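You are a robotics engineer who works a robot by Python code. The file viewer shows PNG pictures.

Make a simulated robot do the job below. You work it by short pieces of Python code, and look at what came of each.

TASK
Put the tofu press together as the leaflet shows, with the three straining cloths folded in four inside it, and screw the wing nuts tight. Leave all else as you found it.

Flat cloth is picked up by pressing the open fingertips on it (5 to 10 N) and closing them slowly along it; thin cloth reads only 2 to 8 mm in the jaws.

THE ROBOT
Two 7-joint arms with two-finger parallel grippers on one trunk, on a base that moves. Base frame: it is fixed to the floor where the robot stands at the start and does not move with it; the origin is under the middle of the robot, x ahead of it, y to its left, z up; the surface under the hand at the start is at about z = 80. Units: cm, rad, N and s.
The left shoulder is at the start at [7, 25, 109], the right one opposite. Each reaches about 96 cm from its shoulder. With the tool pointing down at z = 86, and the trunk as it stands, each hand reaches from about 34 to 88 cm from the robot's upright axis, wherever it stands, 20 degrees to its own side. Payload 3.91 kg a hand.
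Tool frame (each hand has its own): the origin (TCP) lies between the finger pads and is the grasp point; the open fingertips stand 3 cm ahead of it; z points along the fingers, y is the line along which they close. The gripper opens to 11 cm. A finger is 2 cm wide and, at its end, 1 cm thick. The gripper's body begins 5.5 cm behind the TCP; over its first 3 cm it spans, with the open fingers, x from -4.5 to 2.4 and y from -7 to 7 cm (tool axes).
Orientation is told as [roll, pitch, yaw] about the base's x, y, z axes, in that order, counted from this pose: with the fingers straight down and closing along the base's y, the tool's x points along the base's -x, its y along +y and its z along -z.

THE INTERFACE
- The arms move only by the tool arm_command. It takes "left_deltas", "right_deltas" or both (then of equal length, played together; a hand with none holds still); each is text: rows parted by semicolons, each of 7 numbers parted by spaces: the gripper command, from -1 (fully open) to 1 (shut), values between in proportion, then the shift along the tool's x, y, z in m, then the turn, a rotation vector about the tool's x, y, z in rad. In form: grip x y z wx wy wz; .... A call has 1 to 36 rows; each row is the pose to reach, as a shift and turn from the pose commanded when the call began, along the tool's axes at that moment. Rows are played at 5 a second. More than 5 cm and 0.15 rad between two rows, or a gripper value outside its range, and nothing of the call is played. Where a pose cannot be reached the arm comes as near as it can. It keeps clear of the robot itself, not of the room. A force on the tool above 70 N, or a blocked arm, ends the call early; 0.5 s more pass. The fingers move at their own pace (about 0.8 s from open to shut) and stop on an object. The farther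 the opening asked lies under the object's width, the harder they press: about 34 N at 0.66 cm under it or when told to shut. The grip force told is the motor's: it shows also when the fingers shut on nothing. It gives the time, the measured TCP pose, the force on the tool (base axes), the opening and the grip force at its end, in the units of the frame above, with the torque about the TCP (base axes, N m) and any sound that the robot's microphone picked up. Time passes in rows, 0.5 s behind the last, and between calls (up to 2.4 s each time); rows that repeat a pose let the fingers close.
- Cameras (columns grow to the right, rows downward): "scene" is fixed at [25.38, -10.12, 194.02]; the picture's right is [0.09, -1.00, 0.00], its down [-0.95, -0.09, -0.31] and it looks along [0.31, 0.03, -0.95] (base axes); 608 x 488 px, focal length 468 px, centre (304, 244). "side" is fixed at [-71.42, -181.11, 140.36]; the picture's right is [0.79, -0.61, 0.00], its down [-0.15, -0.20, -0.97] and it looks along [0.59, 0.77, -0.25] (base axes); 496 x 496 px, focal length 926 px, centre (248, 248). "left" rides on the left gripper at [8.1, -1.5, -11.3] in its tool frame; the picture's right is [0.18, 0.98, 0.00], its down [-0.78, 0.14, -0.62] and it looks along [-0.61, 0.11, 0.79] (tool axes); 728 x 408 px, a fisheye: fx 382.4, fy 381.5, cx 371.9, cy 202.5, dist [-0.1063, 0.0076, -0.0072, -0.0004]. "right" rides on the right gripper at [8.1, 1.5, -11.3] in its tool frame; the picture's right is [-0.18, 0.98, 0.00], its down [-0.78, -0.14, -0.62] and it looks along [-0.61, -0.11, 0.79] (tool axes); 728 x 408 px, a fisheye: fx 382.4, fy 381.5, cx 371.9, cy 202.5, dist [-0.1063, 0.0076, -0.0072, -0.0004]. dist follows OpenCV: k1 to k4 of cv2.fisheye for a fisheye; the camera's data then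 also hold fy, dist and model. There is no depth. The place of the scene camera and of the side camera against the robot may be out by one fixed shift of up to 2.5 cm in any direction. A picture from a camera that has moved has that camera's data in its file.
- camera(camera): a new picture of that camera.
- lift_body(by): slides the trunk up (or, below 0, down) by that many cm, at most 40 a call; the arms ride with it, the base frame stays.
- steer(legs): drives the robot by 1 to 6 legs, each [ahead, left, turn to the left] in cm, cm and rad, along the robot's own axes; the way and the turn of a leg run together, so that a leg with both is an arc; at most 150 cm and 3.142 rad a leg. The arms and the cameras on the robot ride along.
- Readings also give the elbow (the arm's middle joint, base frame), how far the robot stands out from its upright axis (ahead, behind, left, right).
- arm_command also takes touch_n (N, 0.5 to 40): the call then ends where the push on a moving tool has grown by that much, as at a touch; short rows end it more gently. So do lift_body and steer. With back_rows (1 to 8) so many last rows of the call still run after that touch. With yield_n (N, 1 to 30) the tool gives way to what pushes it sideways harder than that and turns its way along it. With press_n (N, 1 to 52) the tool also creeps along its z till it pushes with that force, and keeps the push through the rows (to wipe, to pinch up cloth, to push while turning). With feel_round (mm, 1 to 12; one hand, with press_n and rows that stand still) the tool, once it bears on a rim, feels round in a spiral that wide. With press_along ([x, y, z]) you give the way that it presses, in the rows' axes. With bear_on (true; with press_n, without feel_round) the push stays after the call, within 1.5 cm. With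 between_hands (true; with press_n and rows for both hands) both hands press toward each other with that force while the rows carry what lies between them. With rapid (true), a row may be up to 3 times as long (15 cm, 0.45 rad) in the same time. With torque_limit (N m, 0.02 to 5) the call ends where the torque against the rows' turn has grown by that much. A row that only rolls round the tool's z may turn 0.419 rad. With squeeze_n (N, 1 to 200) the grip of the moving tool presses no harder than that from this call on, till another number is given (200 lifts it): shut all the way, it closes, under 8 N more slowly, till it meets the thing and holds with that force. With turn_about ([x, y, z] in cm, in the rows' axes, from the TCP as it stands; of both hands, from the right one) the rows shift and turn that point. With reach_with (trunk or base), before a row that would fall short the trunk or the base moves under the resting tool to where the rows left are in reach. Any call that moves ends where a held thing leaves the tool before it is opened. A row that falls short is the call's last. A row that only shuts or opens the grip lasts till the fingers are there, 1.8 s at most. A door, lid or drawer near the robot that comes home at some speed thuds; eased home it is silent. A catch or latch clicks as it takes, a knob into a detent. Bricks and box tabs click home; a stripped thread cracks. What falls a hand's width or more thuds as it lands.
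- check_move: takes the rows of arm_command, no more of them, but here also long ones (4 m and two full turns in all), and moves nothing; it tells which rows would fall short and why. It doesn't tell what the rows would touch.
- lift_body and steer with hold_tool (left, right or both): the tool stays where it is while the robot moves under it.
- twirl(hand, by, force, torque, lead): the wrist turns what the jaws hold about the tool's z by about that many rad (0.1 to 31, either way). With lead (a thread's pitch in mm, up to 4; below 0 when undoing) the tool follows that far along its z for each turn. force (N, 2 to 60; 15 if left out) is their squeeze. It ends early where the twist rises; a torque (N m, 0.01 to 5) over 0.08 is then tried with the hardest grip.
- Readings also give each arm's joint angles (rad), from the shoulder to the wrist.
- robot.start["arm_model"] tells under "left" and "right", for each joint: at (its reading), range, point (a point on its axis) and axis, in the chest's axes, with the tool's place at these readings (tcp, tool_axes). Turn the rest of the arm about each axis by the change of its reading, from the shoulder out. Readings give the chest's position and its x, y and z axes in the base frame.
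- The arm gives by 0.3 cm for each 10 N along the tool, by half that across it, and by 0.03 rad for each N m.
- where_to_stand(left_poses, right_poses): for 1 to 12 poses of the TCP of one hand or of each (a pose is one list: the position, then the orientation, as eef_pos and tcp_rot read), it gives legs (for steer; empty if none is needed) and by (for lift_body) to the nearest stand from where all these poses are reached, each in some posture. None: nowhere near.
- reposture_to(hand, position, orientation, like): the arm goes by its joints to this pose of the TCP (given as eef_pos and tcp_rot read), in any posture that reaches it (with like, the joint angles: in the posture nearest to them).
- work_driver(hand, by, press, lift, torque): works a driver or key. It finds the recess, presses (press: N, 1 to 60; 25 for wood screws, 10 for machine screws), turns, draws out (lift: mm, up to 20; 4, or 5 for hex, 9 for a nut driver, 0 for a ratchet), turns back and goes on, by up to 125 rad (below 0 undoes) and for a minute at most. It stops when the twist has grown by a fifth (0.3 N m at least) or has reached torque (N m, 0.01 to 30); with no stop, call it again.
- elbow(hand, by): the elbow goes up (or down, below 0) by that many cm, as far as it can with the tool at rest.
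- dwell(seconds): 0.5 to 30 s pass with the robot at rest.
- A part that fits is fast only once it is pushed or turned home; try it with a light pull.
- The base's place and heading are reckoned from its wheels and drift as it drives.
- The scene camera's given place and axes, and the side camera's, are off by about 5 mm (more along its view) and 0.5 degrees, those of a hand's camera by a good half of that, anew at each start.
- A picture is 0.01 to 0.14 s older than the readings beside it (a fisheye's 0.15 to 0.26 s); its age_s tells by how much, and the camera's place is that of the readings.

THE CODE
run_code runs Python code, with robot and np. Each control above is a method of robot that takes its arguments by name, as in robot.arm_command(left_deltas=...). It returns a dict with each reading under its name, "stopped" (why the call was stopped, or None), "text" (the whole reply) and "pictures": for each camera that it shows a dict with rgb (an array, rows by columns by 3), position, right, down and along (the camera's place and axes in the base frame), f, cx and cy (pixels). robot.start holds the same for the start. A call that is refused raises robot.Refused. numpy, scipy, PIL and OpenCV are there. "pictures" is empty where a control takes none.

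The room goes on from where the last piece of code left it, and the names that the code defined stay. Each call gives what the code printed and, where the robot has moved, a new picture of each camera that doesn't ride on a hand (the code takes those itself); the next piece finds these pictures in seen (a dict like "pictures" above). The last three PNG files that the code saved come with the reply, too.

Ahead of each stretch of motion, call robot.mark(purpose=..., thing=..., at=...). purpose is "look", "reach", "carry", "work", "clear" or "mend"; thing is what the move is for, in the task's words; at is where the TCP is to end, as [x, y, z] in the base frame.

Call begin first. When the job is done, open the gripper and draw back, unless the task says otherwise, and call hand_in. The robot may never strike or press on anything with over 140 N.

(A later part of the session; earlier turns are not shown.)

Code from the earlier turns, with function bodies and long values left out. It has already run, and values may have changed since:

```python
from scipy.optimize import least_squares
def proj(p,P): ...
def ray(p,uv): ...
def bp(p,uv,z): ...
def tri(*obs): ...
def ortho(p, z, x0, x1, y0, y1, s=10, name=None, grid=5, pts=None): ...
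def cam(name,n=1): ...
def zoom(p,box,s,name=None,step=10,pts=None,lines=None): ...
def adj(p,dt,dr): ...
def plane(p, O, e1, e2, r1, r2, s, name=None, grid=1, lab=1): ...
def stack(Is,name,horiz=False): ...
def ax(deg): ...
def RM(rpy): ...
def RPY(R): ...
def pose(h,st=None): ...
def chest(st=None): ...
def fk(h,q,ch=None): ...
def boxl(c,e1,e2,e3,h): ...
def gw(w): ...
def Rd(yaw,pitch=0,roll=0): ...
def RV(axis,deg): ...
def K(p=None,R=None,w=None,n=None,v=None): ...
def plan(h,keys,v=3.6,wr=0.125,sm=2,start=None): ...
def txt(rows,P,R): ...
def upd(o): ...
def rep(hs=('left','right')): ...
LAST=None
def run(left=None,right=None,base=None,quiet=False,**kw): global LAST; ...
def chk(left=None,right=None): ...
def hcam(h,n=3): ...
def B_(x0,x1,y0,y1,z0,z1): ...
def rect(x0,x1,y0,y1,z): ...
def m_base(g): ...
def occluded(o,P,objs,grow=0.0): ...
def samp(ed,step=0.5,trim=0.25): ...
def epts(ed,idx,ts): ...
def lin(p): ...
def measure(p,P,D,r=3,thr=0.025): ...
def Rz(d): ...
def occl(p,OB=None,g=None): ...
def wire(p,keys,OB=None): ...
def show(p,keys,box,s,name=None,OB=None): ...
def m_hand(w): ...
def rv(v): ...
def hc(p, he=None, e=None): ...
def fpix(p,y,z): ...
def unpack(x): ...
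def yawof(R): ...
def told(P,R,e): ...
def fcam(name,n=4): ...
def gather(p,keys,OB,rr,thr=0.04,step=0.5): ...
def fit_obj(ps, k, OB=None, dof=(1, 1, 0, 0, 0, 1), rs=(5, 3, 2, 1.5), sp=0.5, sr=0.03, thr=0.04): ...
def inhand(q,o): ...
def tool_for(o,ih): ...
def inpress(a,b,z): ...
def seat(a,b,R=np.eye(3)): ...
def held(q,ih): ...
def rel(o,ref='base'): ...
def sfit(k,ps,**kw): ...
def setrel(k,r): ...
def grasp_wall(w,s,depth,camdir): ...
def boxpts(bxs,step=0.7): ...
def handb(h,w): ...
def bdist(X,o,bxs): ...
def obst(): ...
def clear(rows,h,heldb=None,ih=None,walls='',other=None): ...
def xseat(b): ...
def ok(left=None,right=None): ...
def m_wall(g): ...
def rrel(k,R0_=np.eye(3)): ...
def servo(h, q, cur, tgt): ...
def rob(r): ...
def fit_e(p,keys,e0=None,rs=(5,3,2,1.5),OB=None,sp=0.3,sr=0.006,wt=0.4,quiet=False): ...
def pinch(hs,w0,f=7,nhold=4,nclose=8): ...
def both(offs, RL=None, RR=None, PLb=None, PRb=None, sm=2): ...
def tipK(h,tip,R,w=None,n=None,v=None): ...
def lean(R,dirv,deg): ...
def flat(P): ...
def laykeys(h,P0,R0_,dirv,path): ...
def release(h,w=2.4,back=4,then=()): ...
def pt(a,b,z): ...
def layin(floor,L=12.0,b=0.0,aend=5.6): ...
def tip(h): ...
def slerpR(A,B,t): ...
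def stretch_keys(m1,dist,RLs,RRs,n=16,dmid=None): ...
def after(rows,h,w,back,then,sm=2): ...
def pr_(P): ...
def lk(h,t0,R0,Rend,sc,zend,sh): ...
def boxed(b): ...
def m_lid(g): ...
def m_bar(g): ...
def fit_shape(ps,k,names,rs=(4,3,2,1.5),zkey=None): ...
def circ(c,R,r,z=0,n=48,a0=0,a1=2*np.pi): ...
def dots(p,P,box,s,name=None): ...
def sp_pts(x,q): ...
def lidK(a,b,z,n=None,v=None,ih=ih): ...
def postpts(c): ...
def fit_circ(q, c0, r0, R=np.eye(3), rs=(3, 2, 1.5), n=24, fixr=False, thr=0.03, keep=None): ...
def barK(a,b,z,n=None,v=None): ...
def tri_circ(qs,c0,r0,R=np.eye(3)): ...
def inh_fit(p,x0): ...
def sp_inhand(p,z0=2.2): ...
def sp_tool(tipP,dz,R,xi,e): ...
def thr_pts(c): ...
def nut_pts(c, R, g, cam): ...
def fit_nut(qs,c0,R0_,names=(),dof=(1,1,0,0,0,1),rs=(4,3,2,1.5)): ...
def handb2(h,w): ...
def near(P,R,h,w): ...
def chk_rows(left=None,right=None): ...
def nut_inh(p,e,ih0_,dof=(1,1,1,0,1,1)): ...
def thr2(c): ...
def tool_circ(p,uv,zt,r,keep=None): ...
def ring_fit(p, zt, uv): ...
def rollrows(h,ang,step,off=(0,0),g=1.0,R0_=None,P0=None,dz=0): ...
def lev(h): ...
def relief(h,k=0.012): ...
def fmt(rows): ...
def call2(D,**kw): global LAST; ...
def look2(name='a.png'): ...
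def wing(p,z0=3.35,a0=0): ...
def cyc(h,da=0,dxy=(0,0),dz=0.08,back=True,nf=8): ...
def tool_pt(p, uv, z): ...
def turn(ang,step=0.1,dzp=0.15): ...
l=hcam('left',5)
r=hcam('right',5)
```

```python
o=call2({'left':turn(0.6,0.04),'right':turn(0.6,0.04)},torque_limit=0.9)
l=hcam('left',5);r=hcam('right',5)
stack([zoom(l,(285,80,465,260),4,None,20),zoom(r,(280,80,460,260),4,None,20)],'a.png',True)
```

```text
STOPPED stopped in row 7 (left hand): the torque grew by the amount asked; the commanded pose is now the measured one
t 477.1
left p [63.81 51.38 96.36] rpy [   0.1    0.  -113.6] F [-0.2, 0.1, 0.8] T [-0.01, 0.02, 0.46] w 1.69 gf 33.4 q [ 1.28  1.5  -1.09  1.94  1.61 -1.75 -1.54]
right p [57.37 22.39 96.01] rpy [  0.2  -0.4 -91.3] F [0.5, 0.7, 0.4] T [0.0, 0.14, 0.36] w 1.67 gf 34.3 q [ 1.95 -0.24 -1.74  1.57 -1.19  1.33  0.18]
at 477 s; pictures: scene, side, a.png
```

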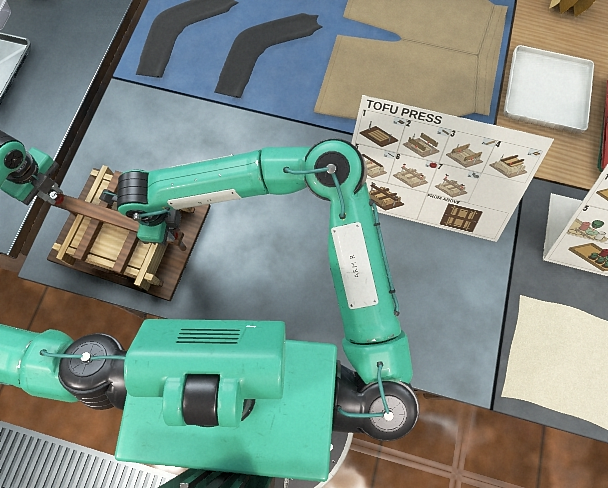

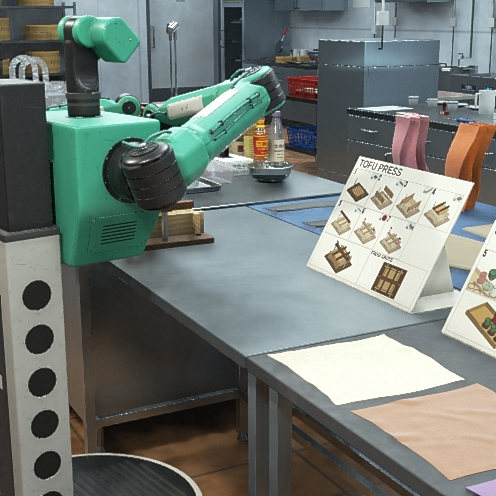

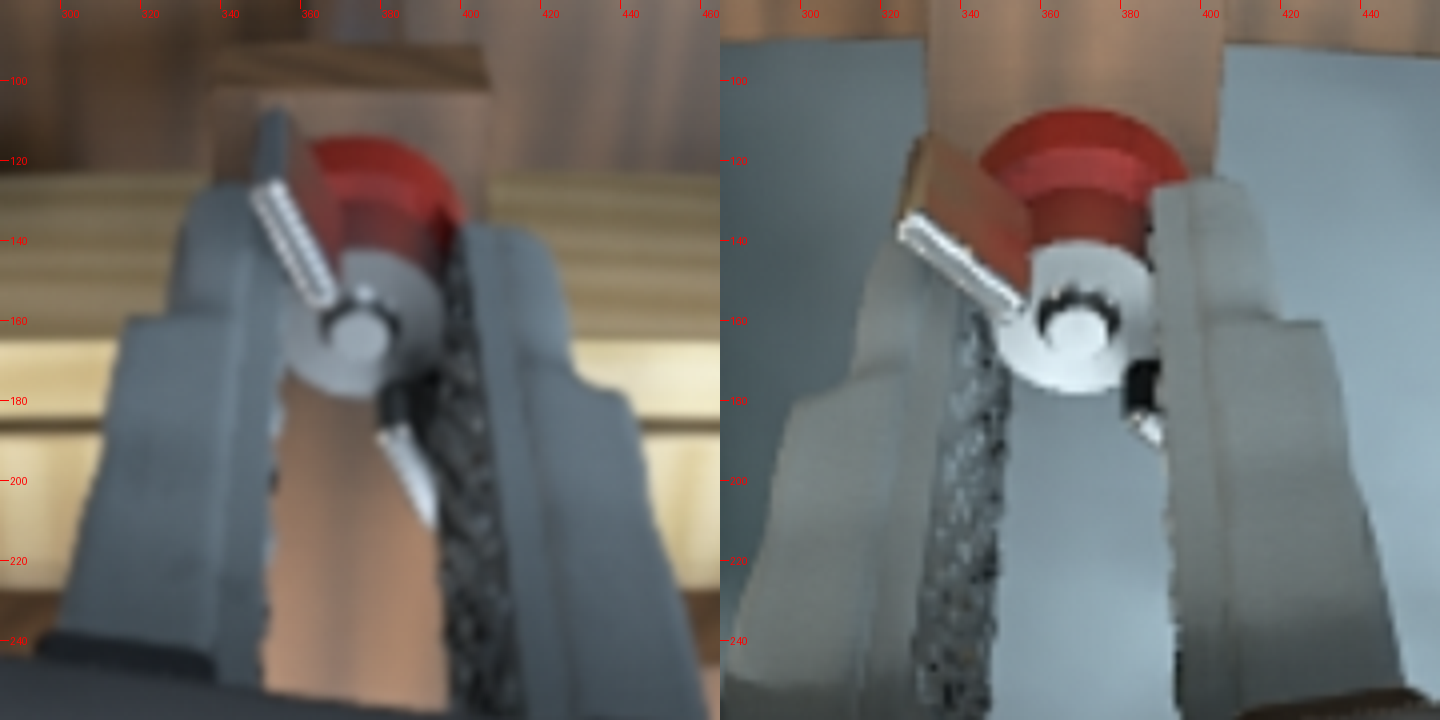

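```python
o=call2({'right':turn(0.4,0.04)},torque_limit=0.7)
rep(['left'])
l=hcam('left',5);r=hcam('right',5)
stack([zoom(l,(285,80,465,260),4,None,20),zoom(r,(280,80,460,260),4,None,20)],'a.png',True)
```

```text
STOPPED stopped in row 4 (right hand): the torque grew by the amount asked; the commanded pose is now the measured one
t 478.5
right p [57.37 22.39 96.02] rpy [  0.2  -0.4 -95.5] F [0.7, 0.3, 0.5] T [-0.04, 0.01, 0.36] w 1.67 gf 33.7 q [ 1.96 -0.24 -1.74  1.57 -1.19  1.33  0.25]
left p [63.81 51.39 96.36] rpy [   0.1    0.  -112.9] F [-0.3, 0.9, 1.2] T [0.08, 0.08, 0.32] w 1.67 gf 34.1 q [ 1.28  1.5  -1.09  1.94  1.62 -1.75 -1.53]
at 479 s; pictures: scene, side, a.png
```

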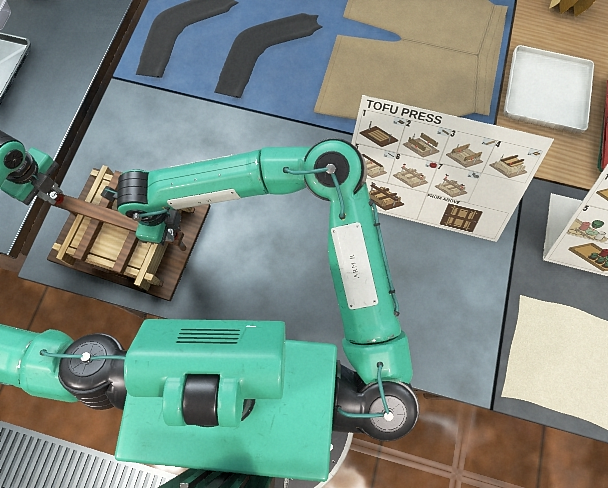

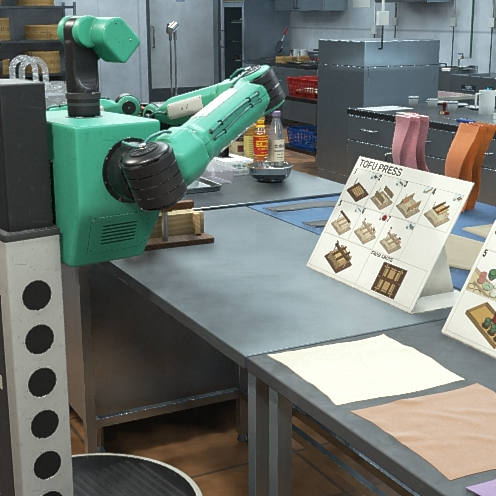

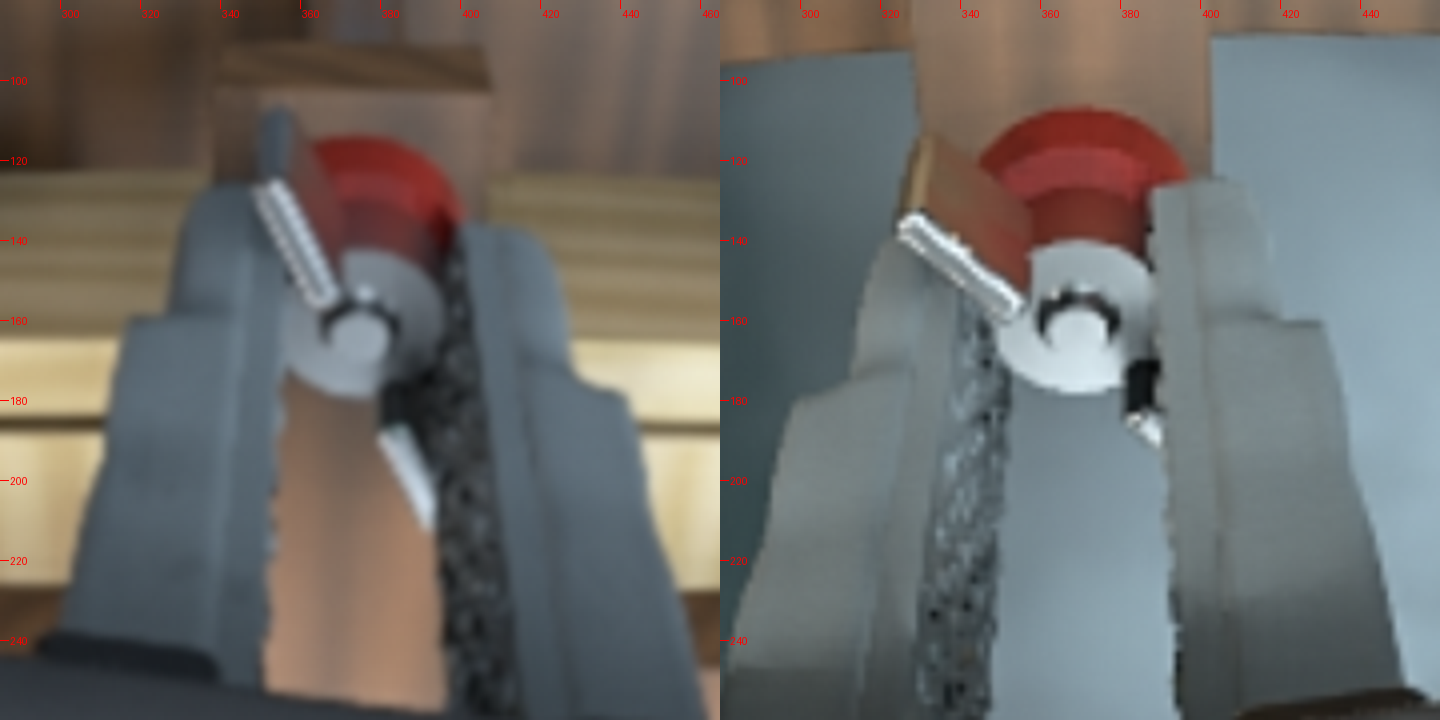

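```python
Pl,Rl_=pose('left');Pr,Rr_=pose('right')
rl=[(Pl,Rl_,gw(4.0))]+plan('left',[K(Pl+[0,0,7],w=6,v=2.6),K([60,60,112],w=9,v=3.2)],start=(Pl,Rl_,gw(4.0)))
rr=[(Pr,Rr_,gw(4.0))]+plan('right',[K(Pr+[0,0,7],w=6,v=2.6),K([51,6,112],w=9,v=3.6)],start=(Pr,Rr_,gw(4.0)))
print(len(rl),len(rr));print([np.round(x[0],1).tolist() for x in rl[:6]]);print([np.round(x[0],1).tolist() for x in rr[:6]])
if ok(rl,rr):
    robot.mark(purpose='clear',thing='tofu press',at=[60,60,112])
    o=run(left=rl,right=rr)
    l=hcam('left',5);s=fcam('scene',5)
    from PIL import Image
    Image.fromarray(np.clip(l['rgb'],0,255).astype('uint8')).resize((1456,816),Image.LANCZOS).save('a.png')
    stack([zoom(s,(20,140,240,320),5,None,20)],'b.png',True)
```

```text
10 12
[[63.8, 51.4, 96.4], [63.8, 51.4, 97.0], [63.8, 51.4, 98.8], [63.8, 51.4, 101.3], [63.5, 52.2, 103.7], [62.7, 53.8, 105.8]]
[[57.4, 22.4, 96.0], [57.4, 22.4, 96.7], [57.4, 22.4, 98.4], [57.4, 22.4, 100.7], [57.1, 21.6, 102.9], [56.3, 19.6, 104.6]]
left hand would fall short: row 9, 10, 11, 12 (row 9: joint 1, 6 at its end (1 is at the shoulder); short by 0.4 cm and 0.0 rad; another posture of the arm reaches the last pose; with reach_with the robot looks for a place from which the rows are in reach)
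at 479 s; pictures: scene, side
```

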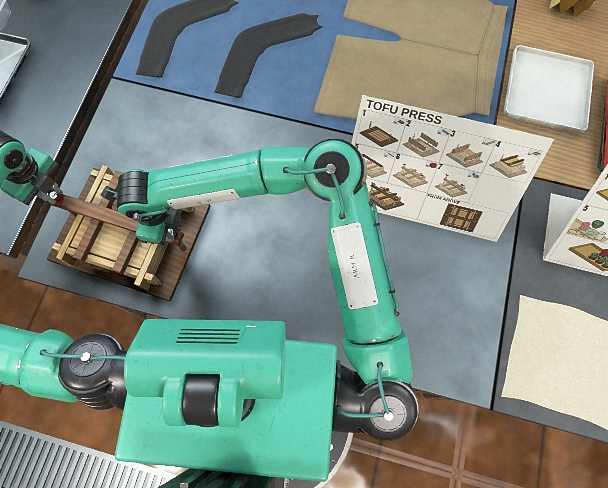

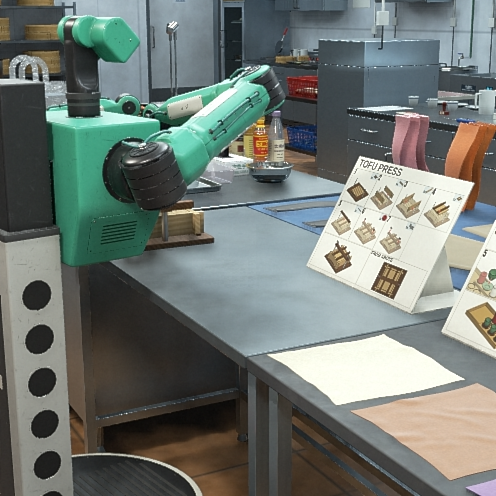

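```python
for tgt in ([63,61,110],[65,61,109],[65,60,107]):
    rl=[(Pl,Rl_,gw(4.0))]+plan('left',[K(Pl+[0,0,7],w=6,v=2.6),K(tgt,w=9,v=2.4)],start=(Pl,Rl_,gw(4.0)))
    good=ok(rl,rr)
    if good: break
print(tgt,good,len(rl))
if good:
    robot.mark(purpose='clear',thing='tofu press',at=tgt)
    o=run(left=rl,right=rr)
    l=hcam('left',5);s=fcam('scene',5)
    from PIL import Image
    Image.fromarray(np.clip(l['rgb'],0,255).astype('uint8')).resize((1456,816),Image.LANCZOS).save('a.png')
    stack([zoom(s,(20,140,240,320),5,None,20)],'b.png',True)
```

```text
[63, 61, 110] True 11
["left joints allow a turn about the tool's z of: [1.047, -4.712]", "right joints allow a turn about the tool's z of: [3.316, -3.491]"]
t 481.8 rows 12
left p [ 63.04  61.05 110.03] rpy [   0.2    0.  -113.6] F [-0.1, 0.1, -0.1] T [0.0, 0.0, 0.02] w 8.87 gf 0.1 q [ 2.3   1.48 -1.84  1.63  1.67 -2.02 -1.81]
right p [ 50.79   6.04 112.1 ] rpy [  0.1  -0.1 -96. ] F [1.3, -0.1, 0.8] T [0.01, 0.17, 0.0] w 8.82 gf 0.1 q [ 2.18  0.19 -1.49  1.98 -0.94  1.51  0.33]
at 482 s; pictures: scene, side, a.png, b.png
```

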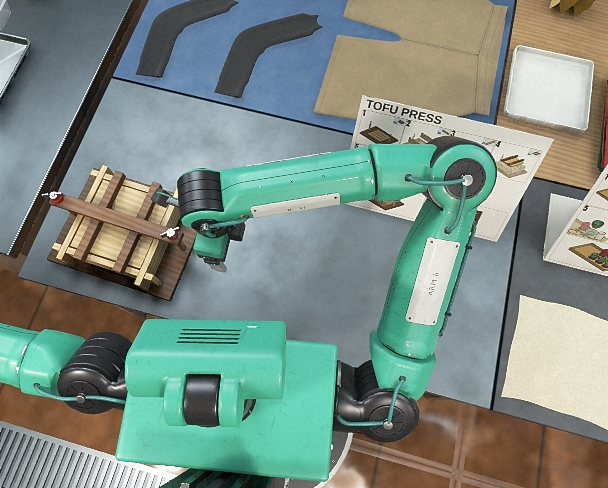

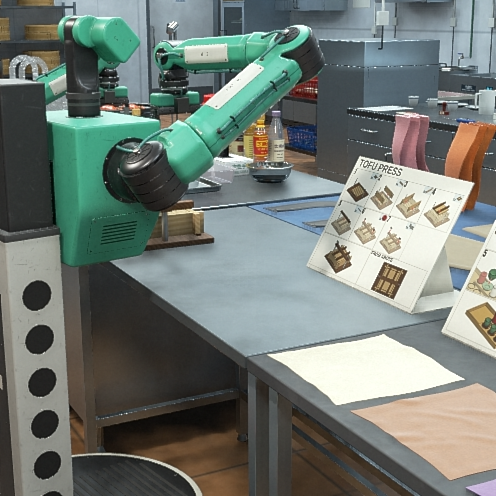

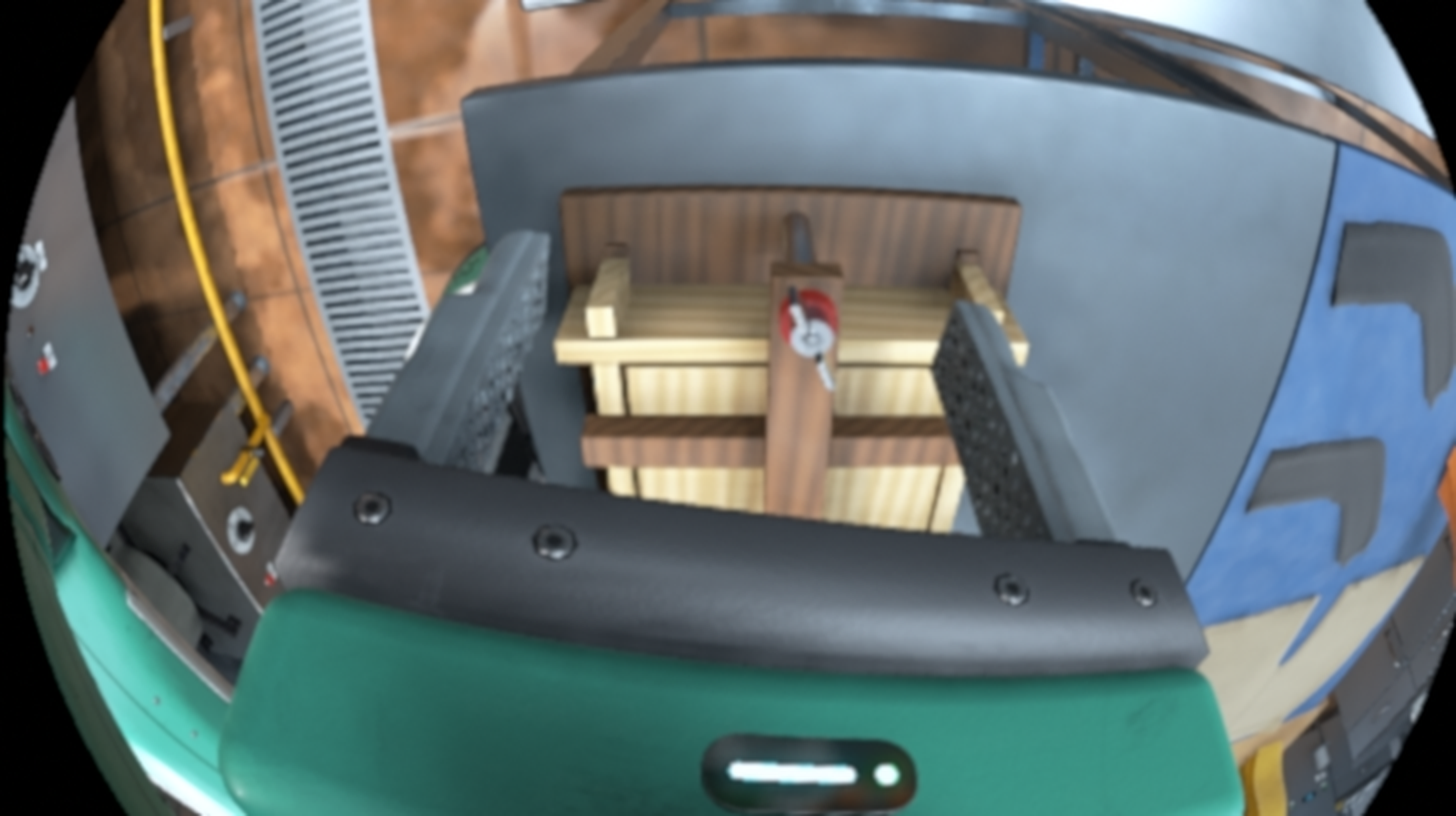

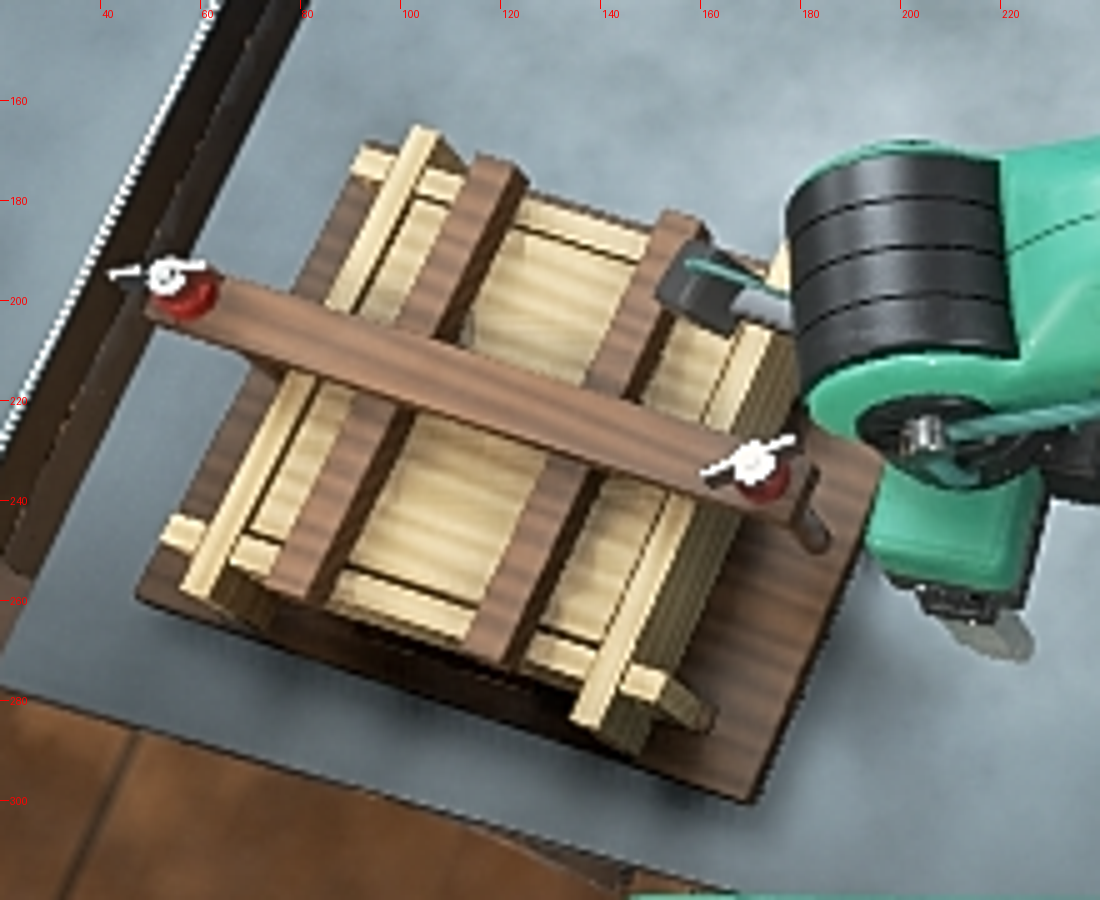

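```python
s=fcam('scene',5);sd=fcam('side',6)
p0=robot.start['pictures']
A=np.hstack([p0['scene']['rgb'],np.clip(s['rgb'],0,255).astype('uint8')])
Image.fromarray(A.astype('uint8')).resize((1824,732),Image.LANCZOS).save('a.png')
stack([zoom(sd,(135,170,235,260),8,None,10),zoom(sd,(305,150,480,310),5,None,20)],'b.png',True)
B=np.hstack([p0['side']['rgb'],np.clip(sd['rgb'],0,255).astype('uint8')])
Image.fromarray(B.astype('uint8')).resize((1488,744),Image.LANCZOS).save('c.png')
```

```text
at 482 s; pictures: a.png, b.png, c.png
```

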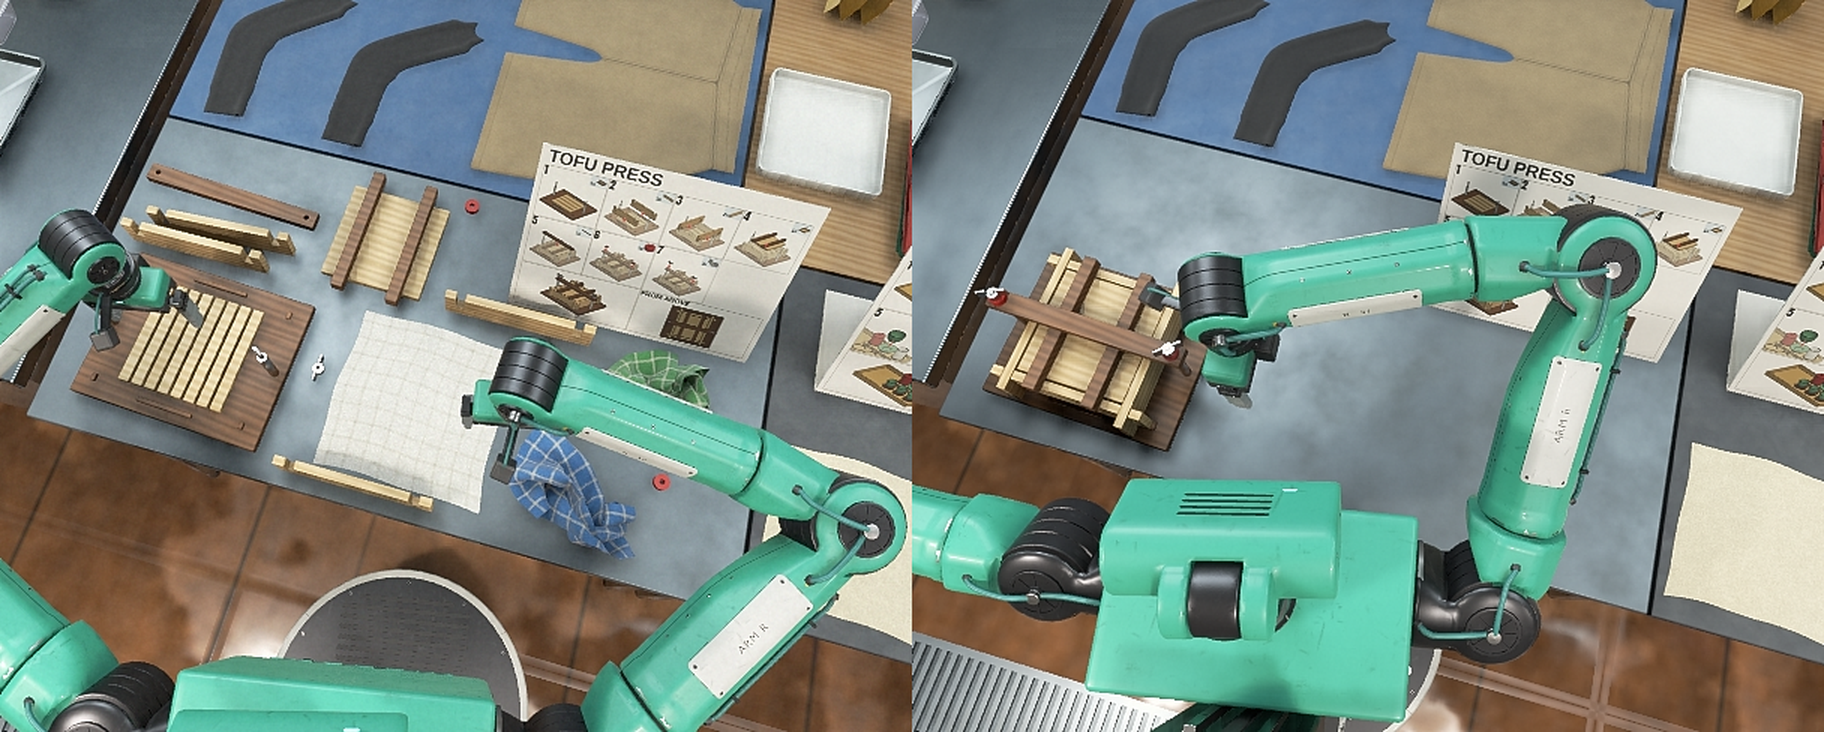

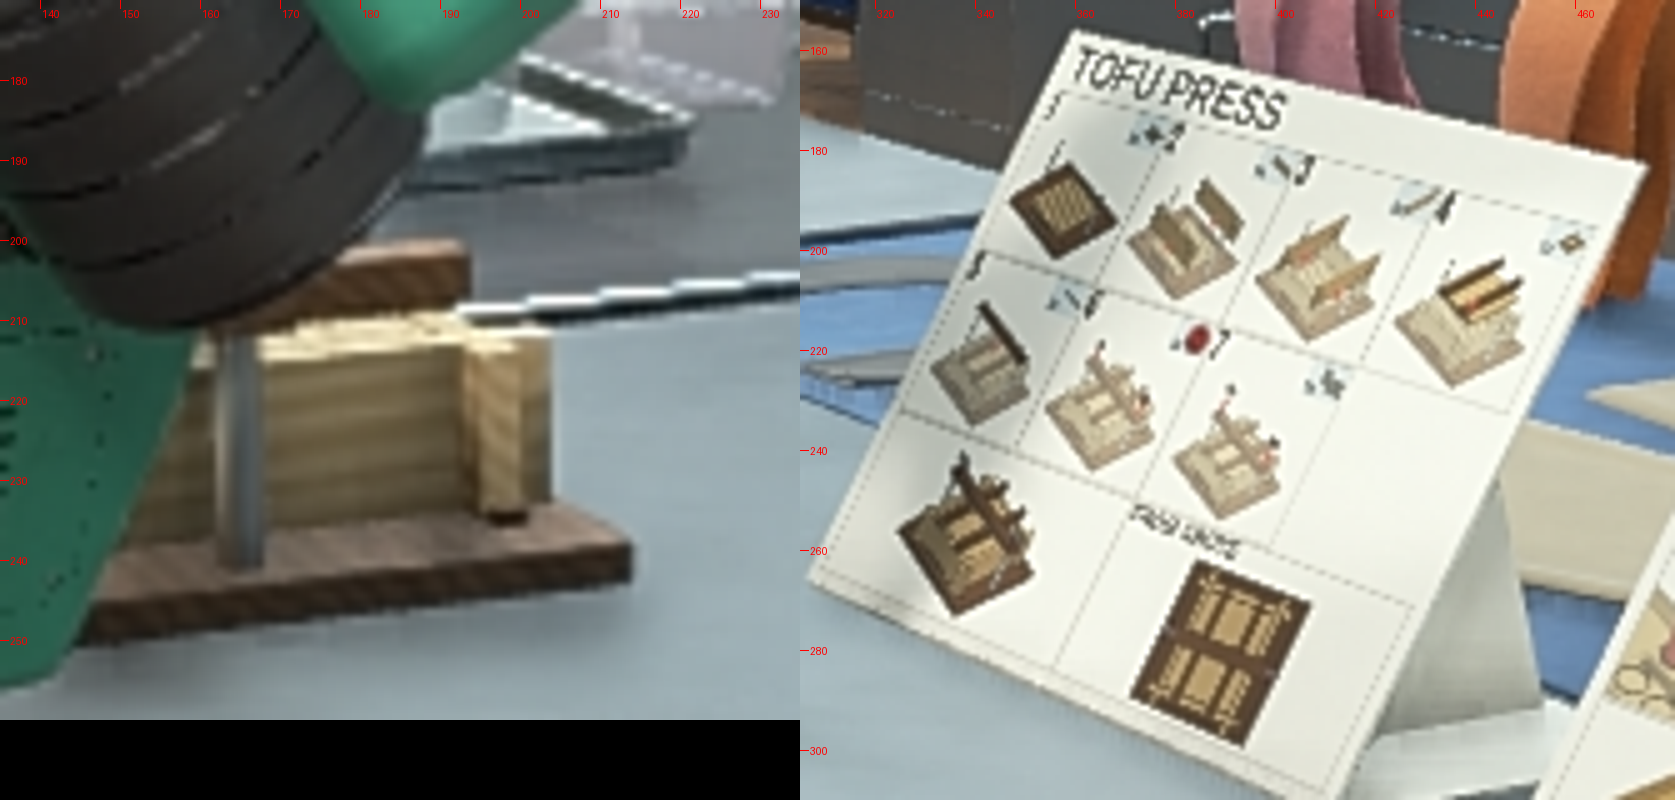

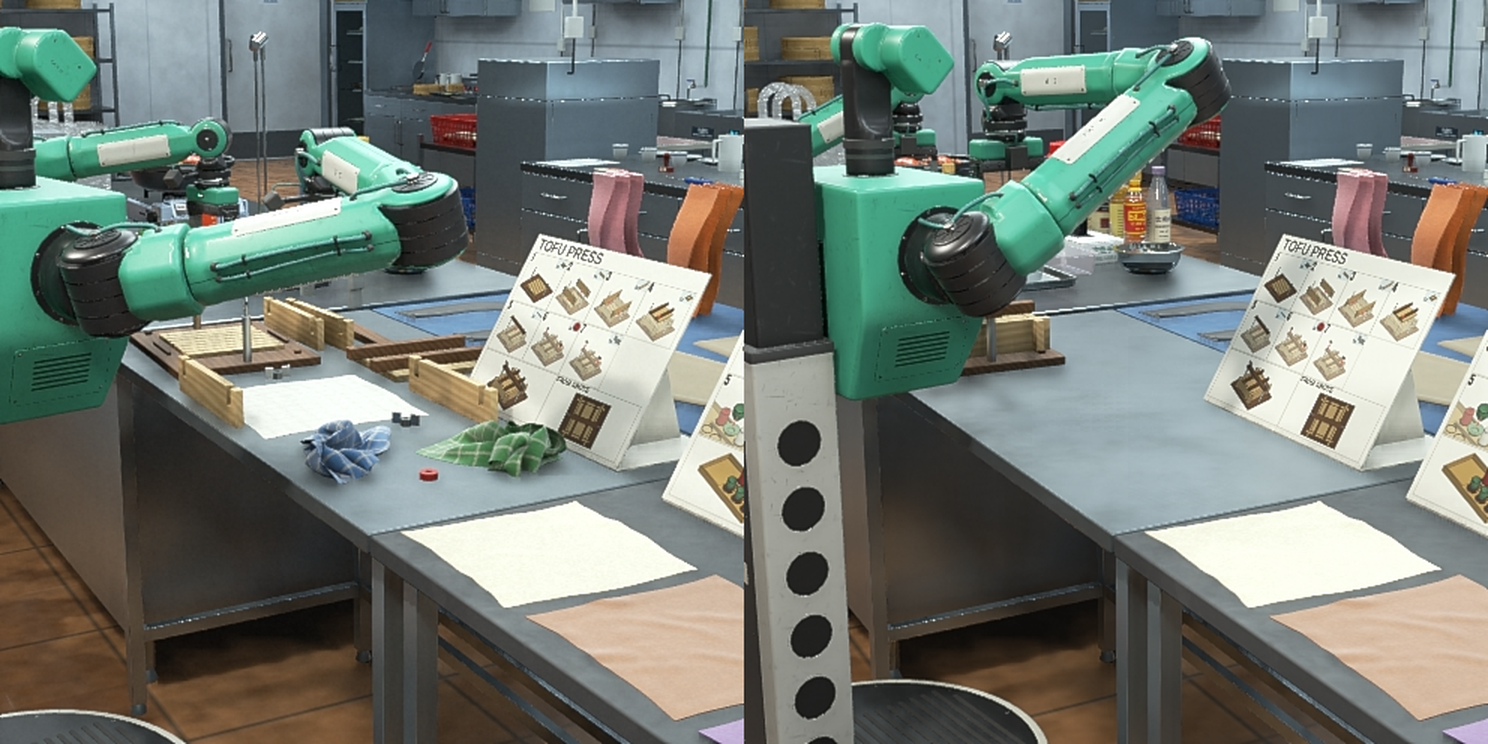

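Request:
hand_in()

```text
Handed in.
```

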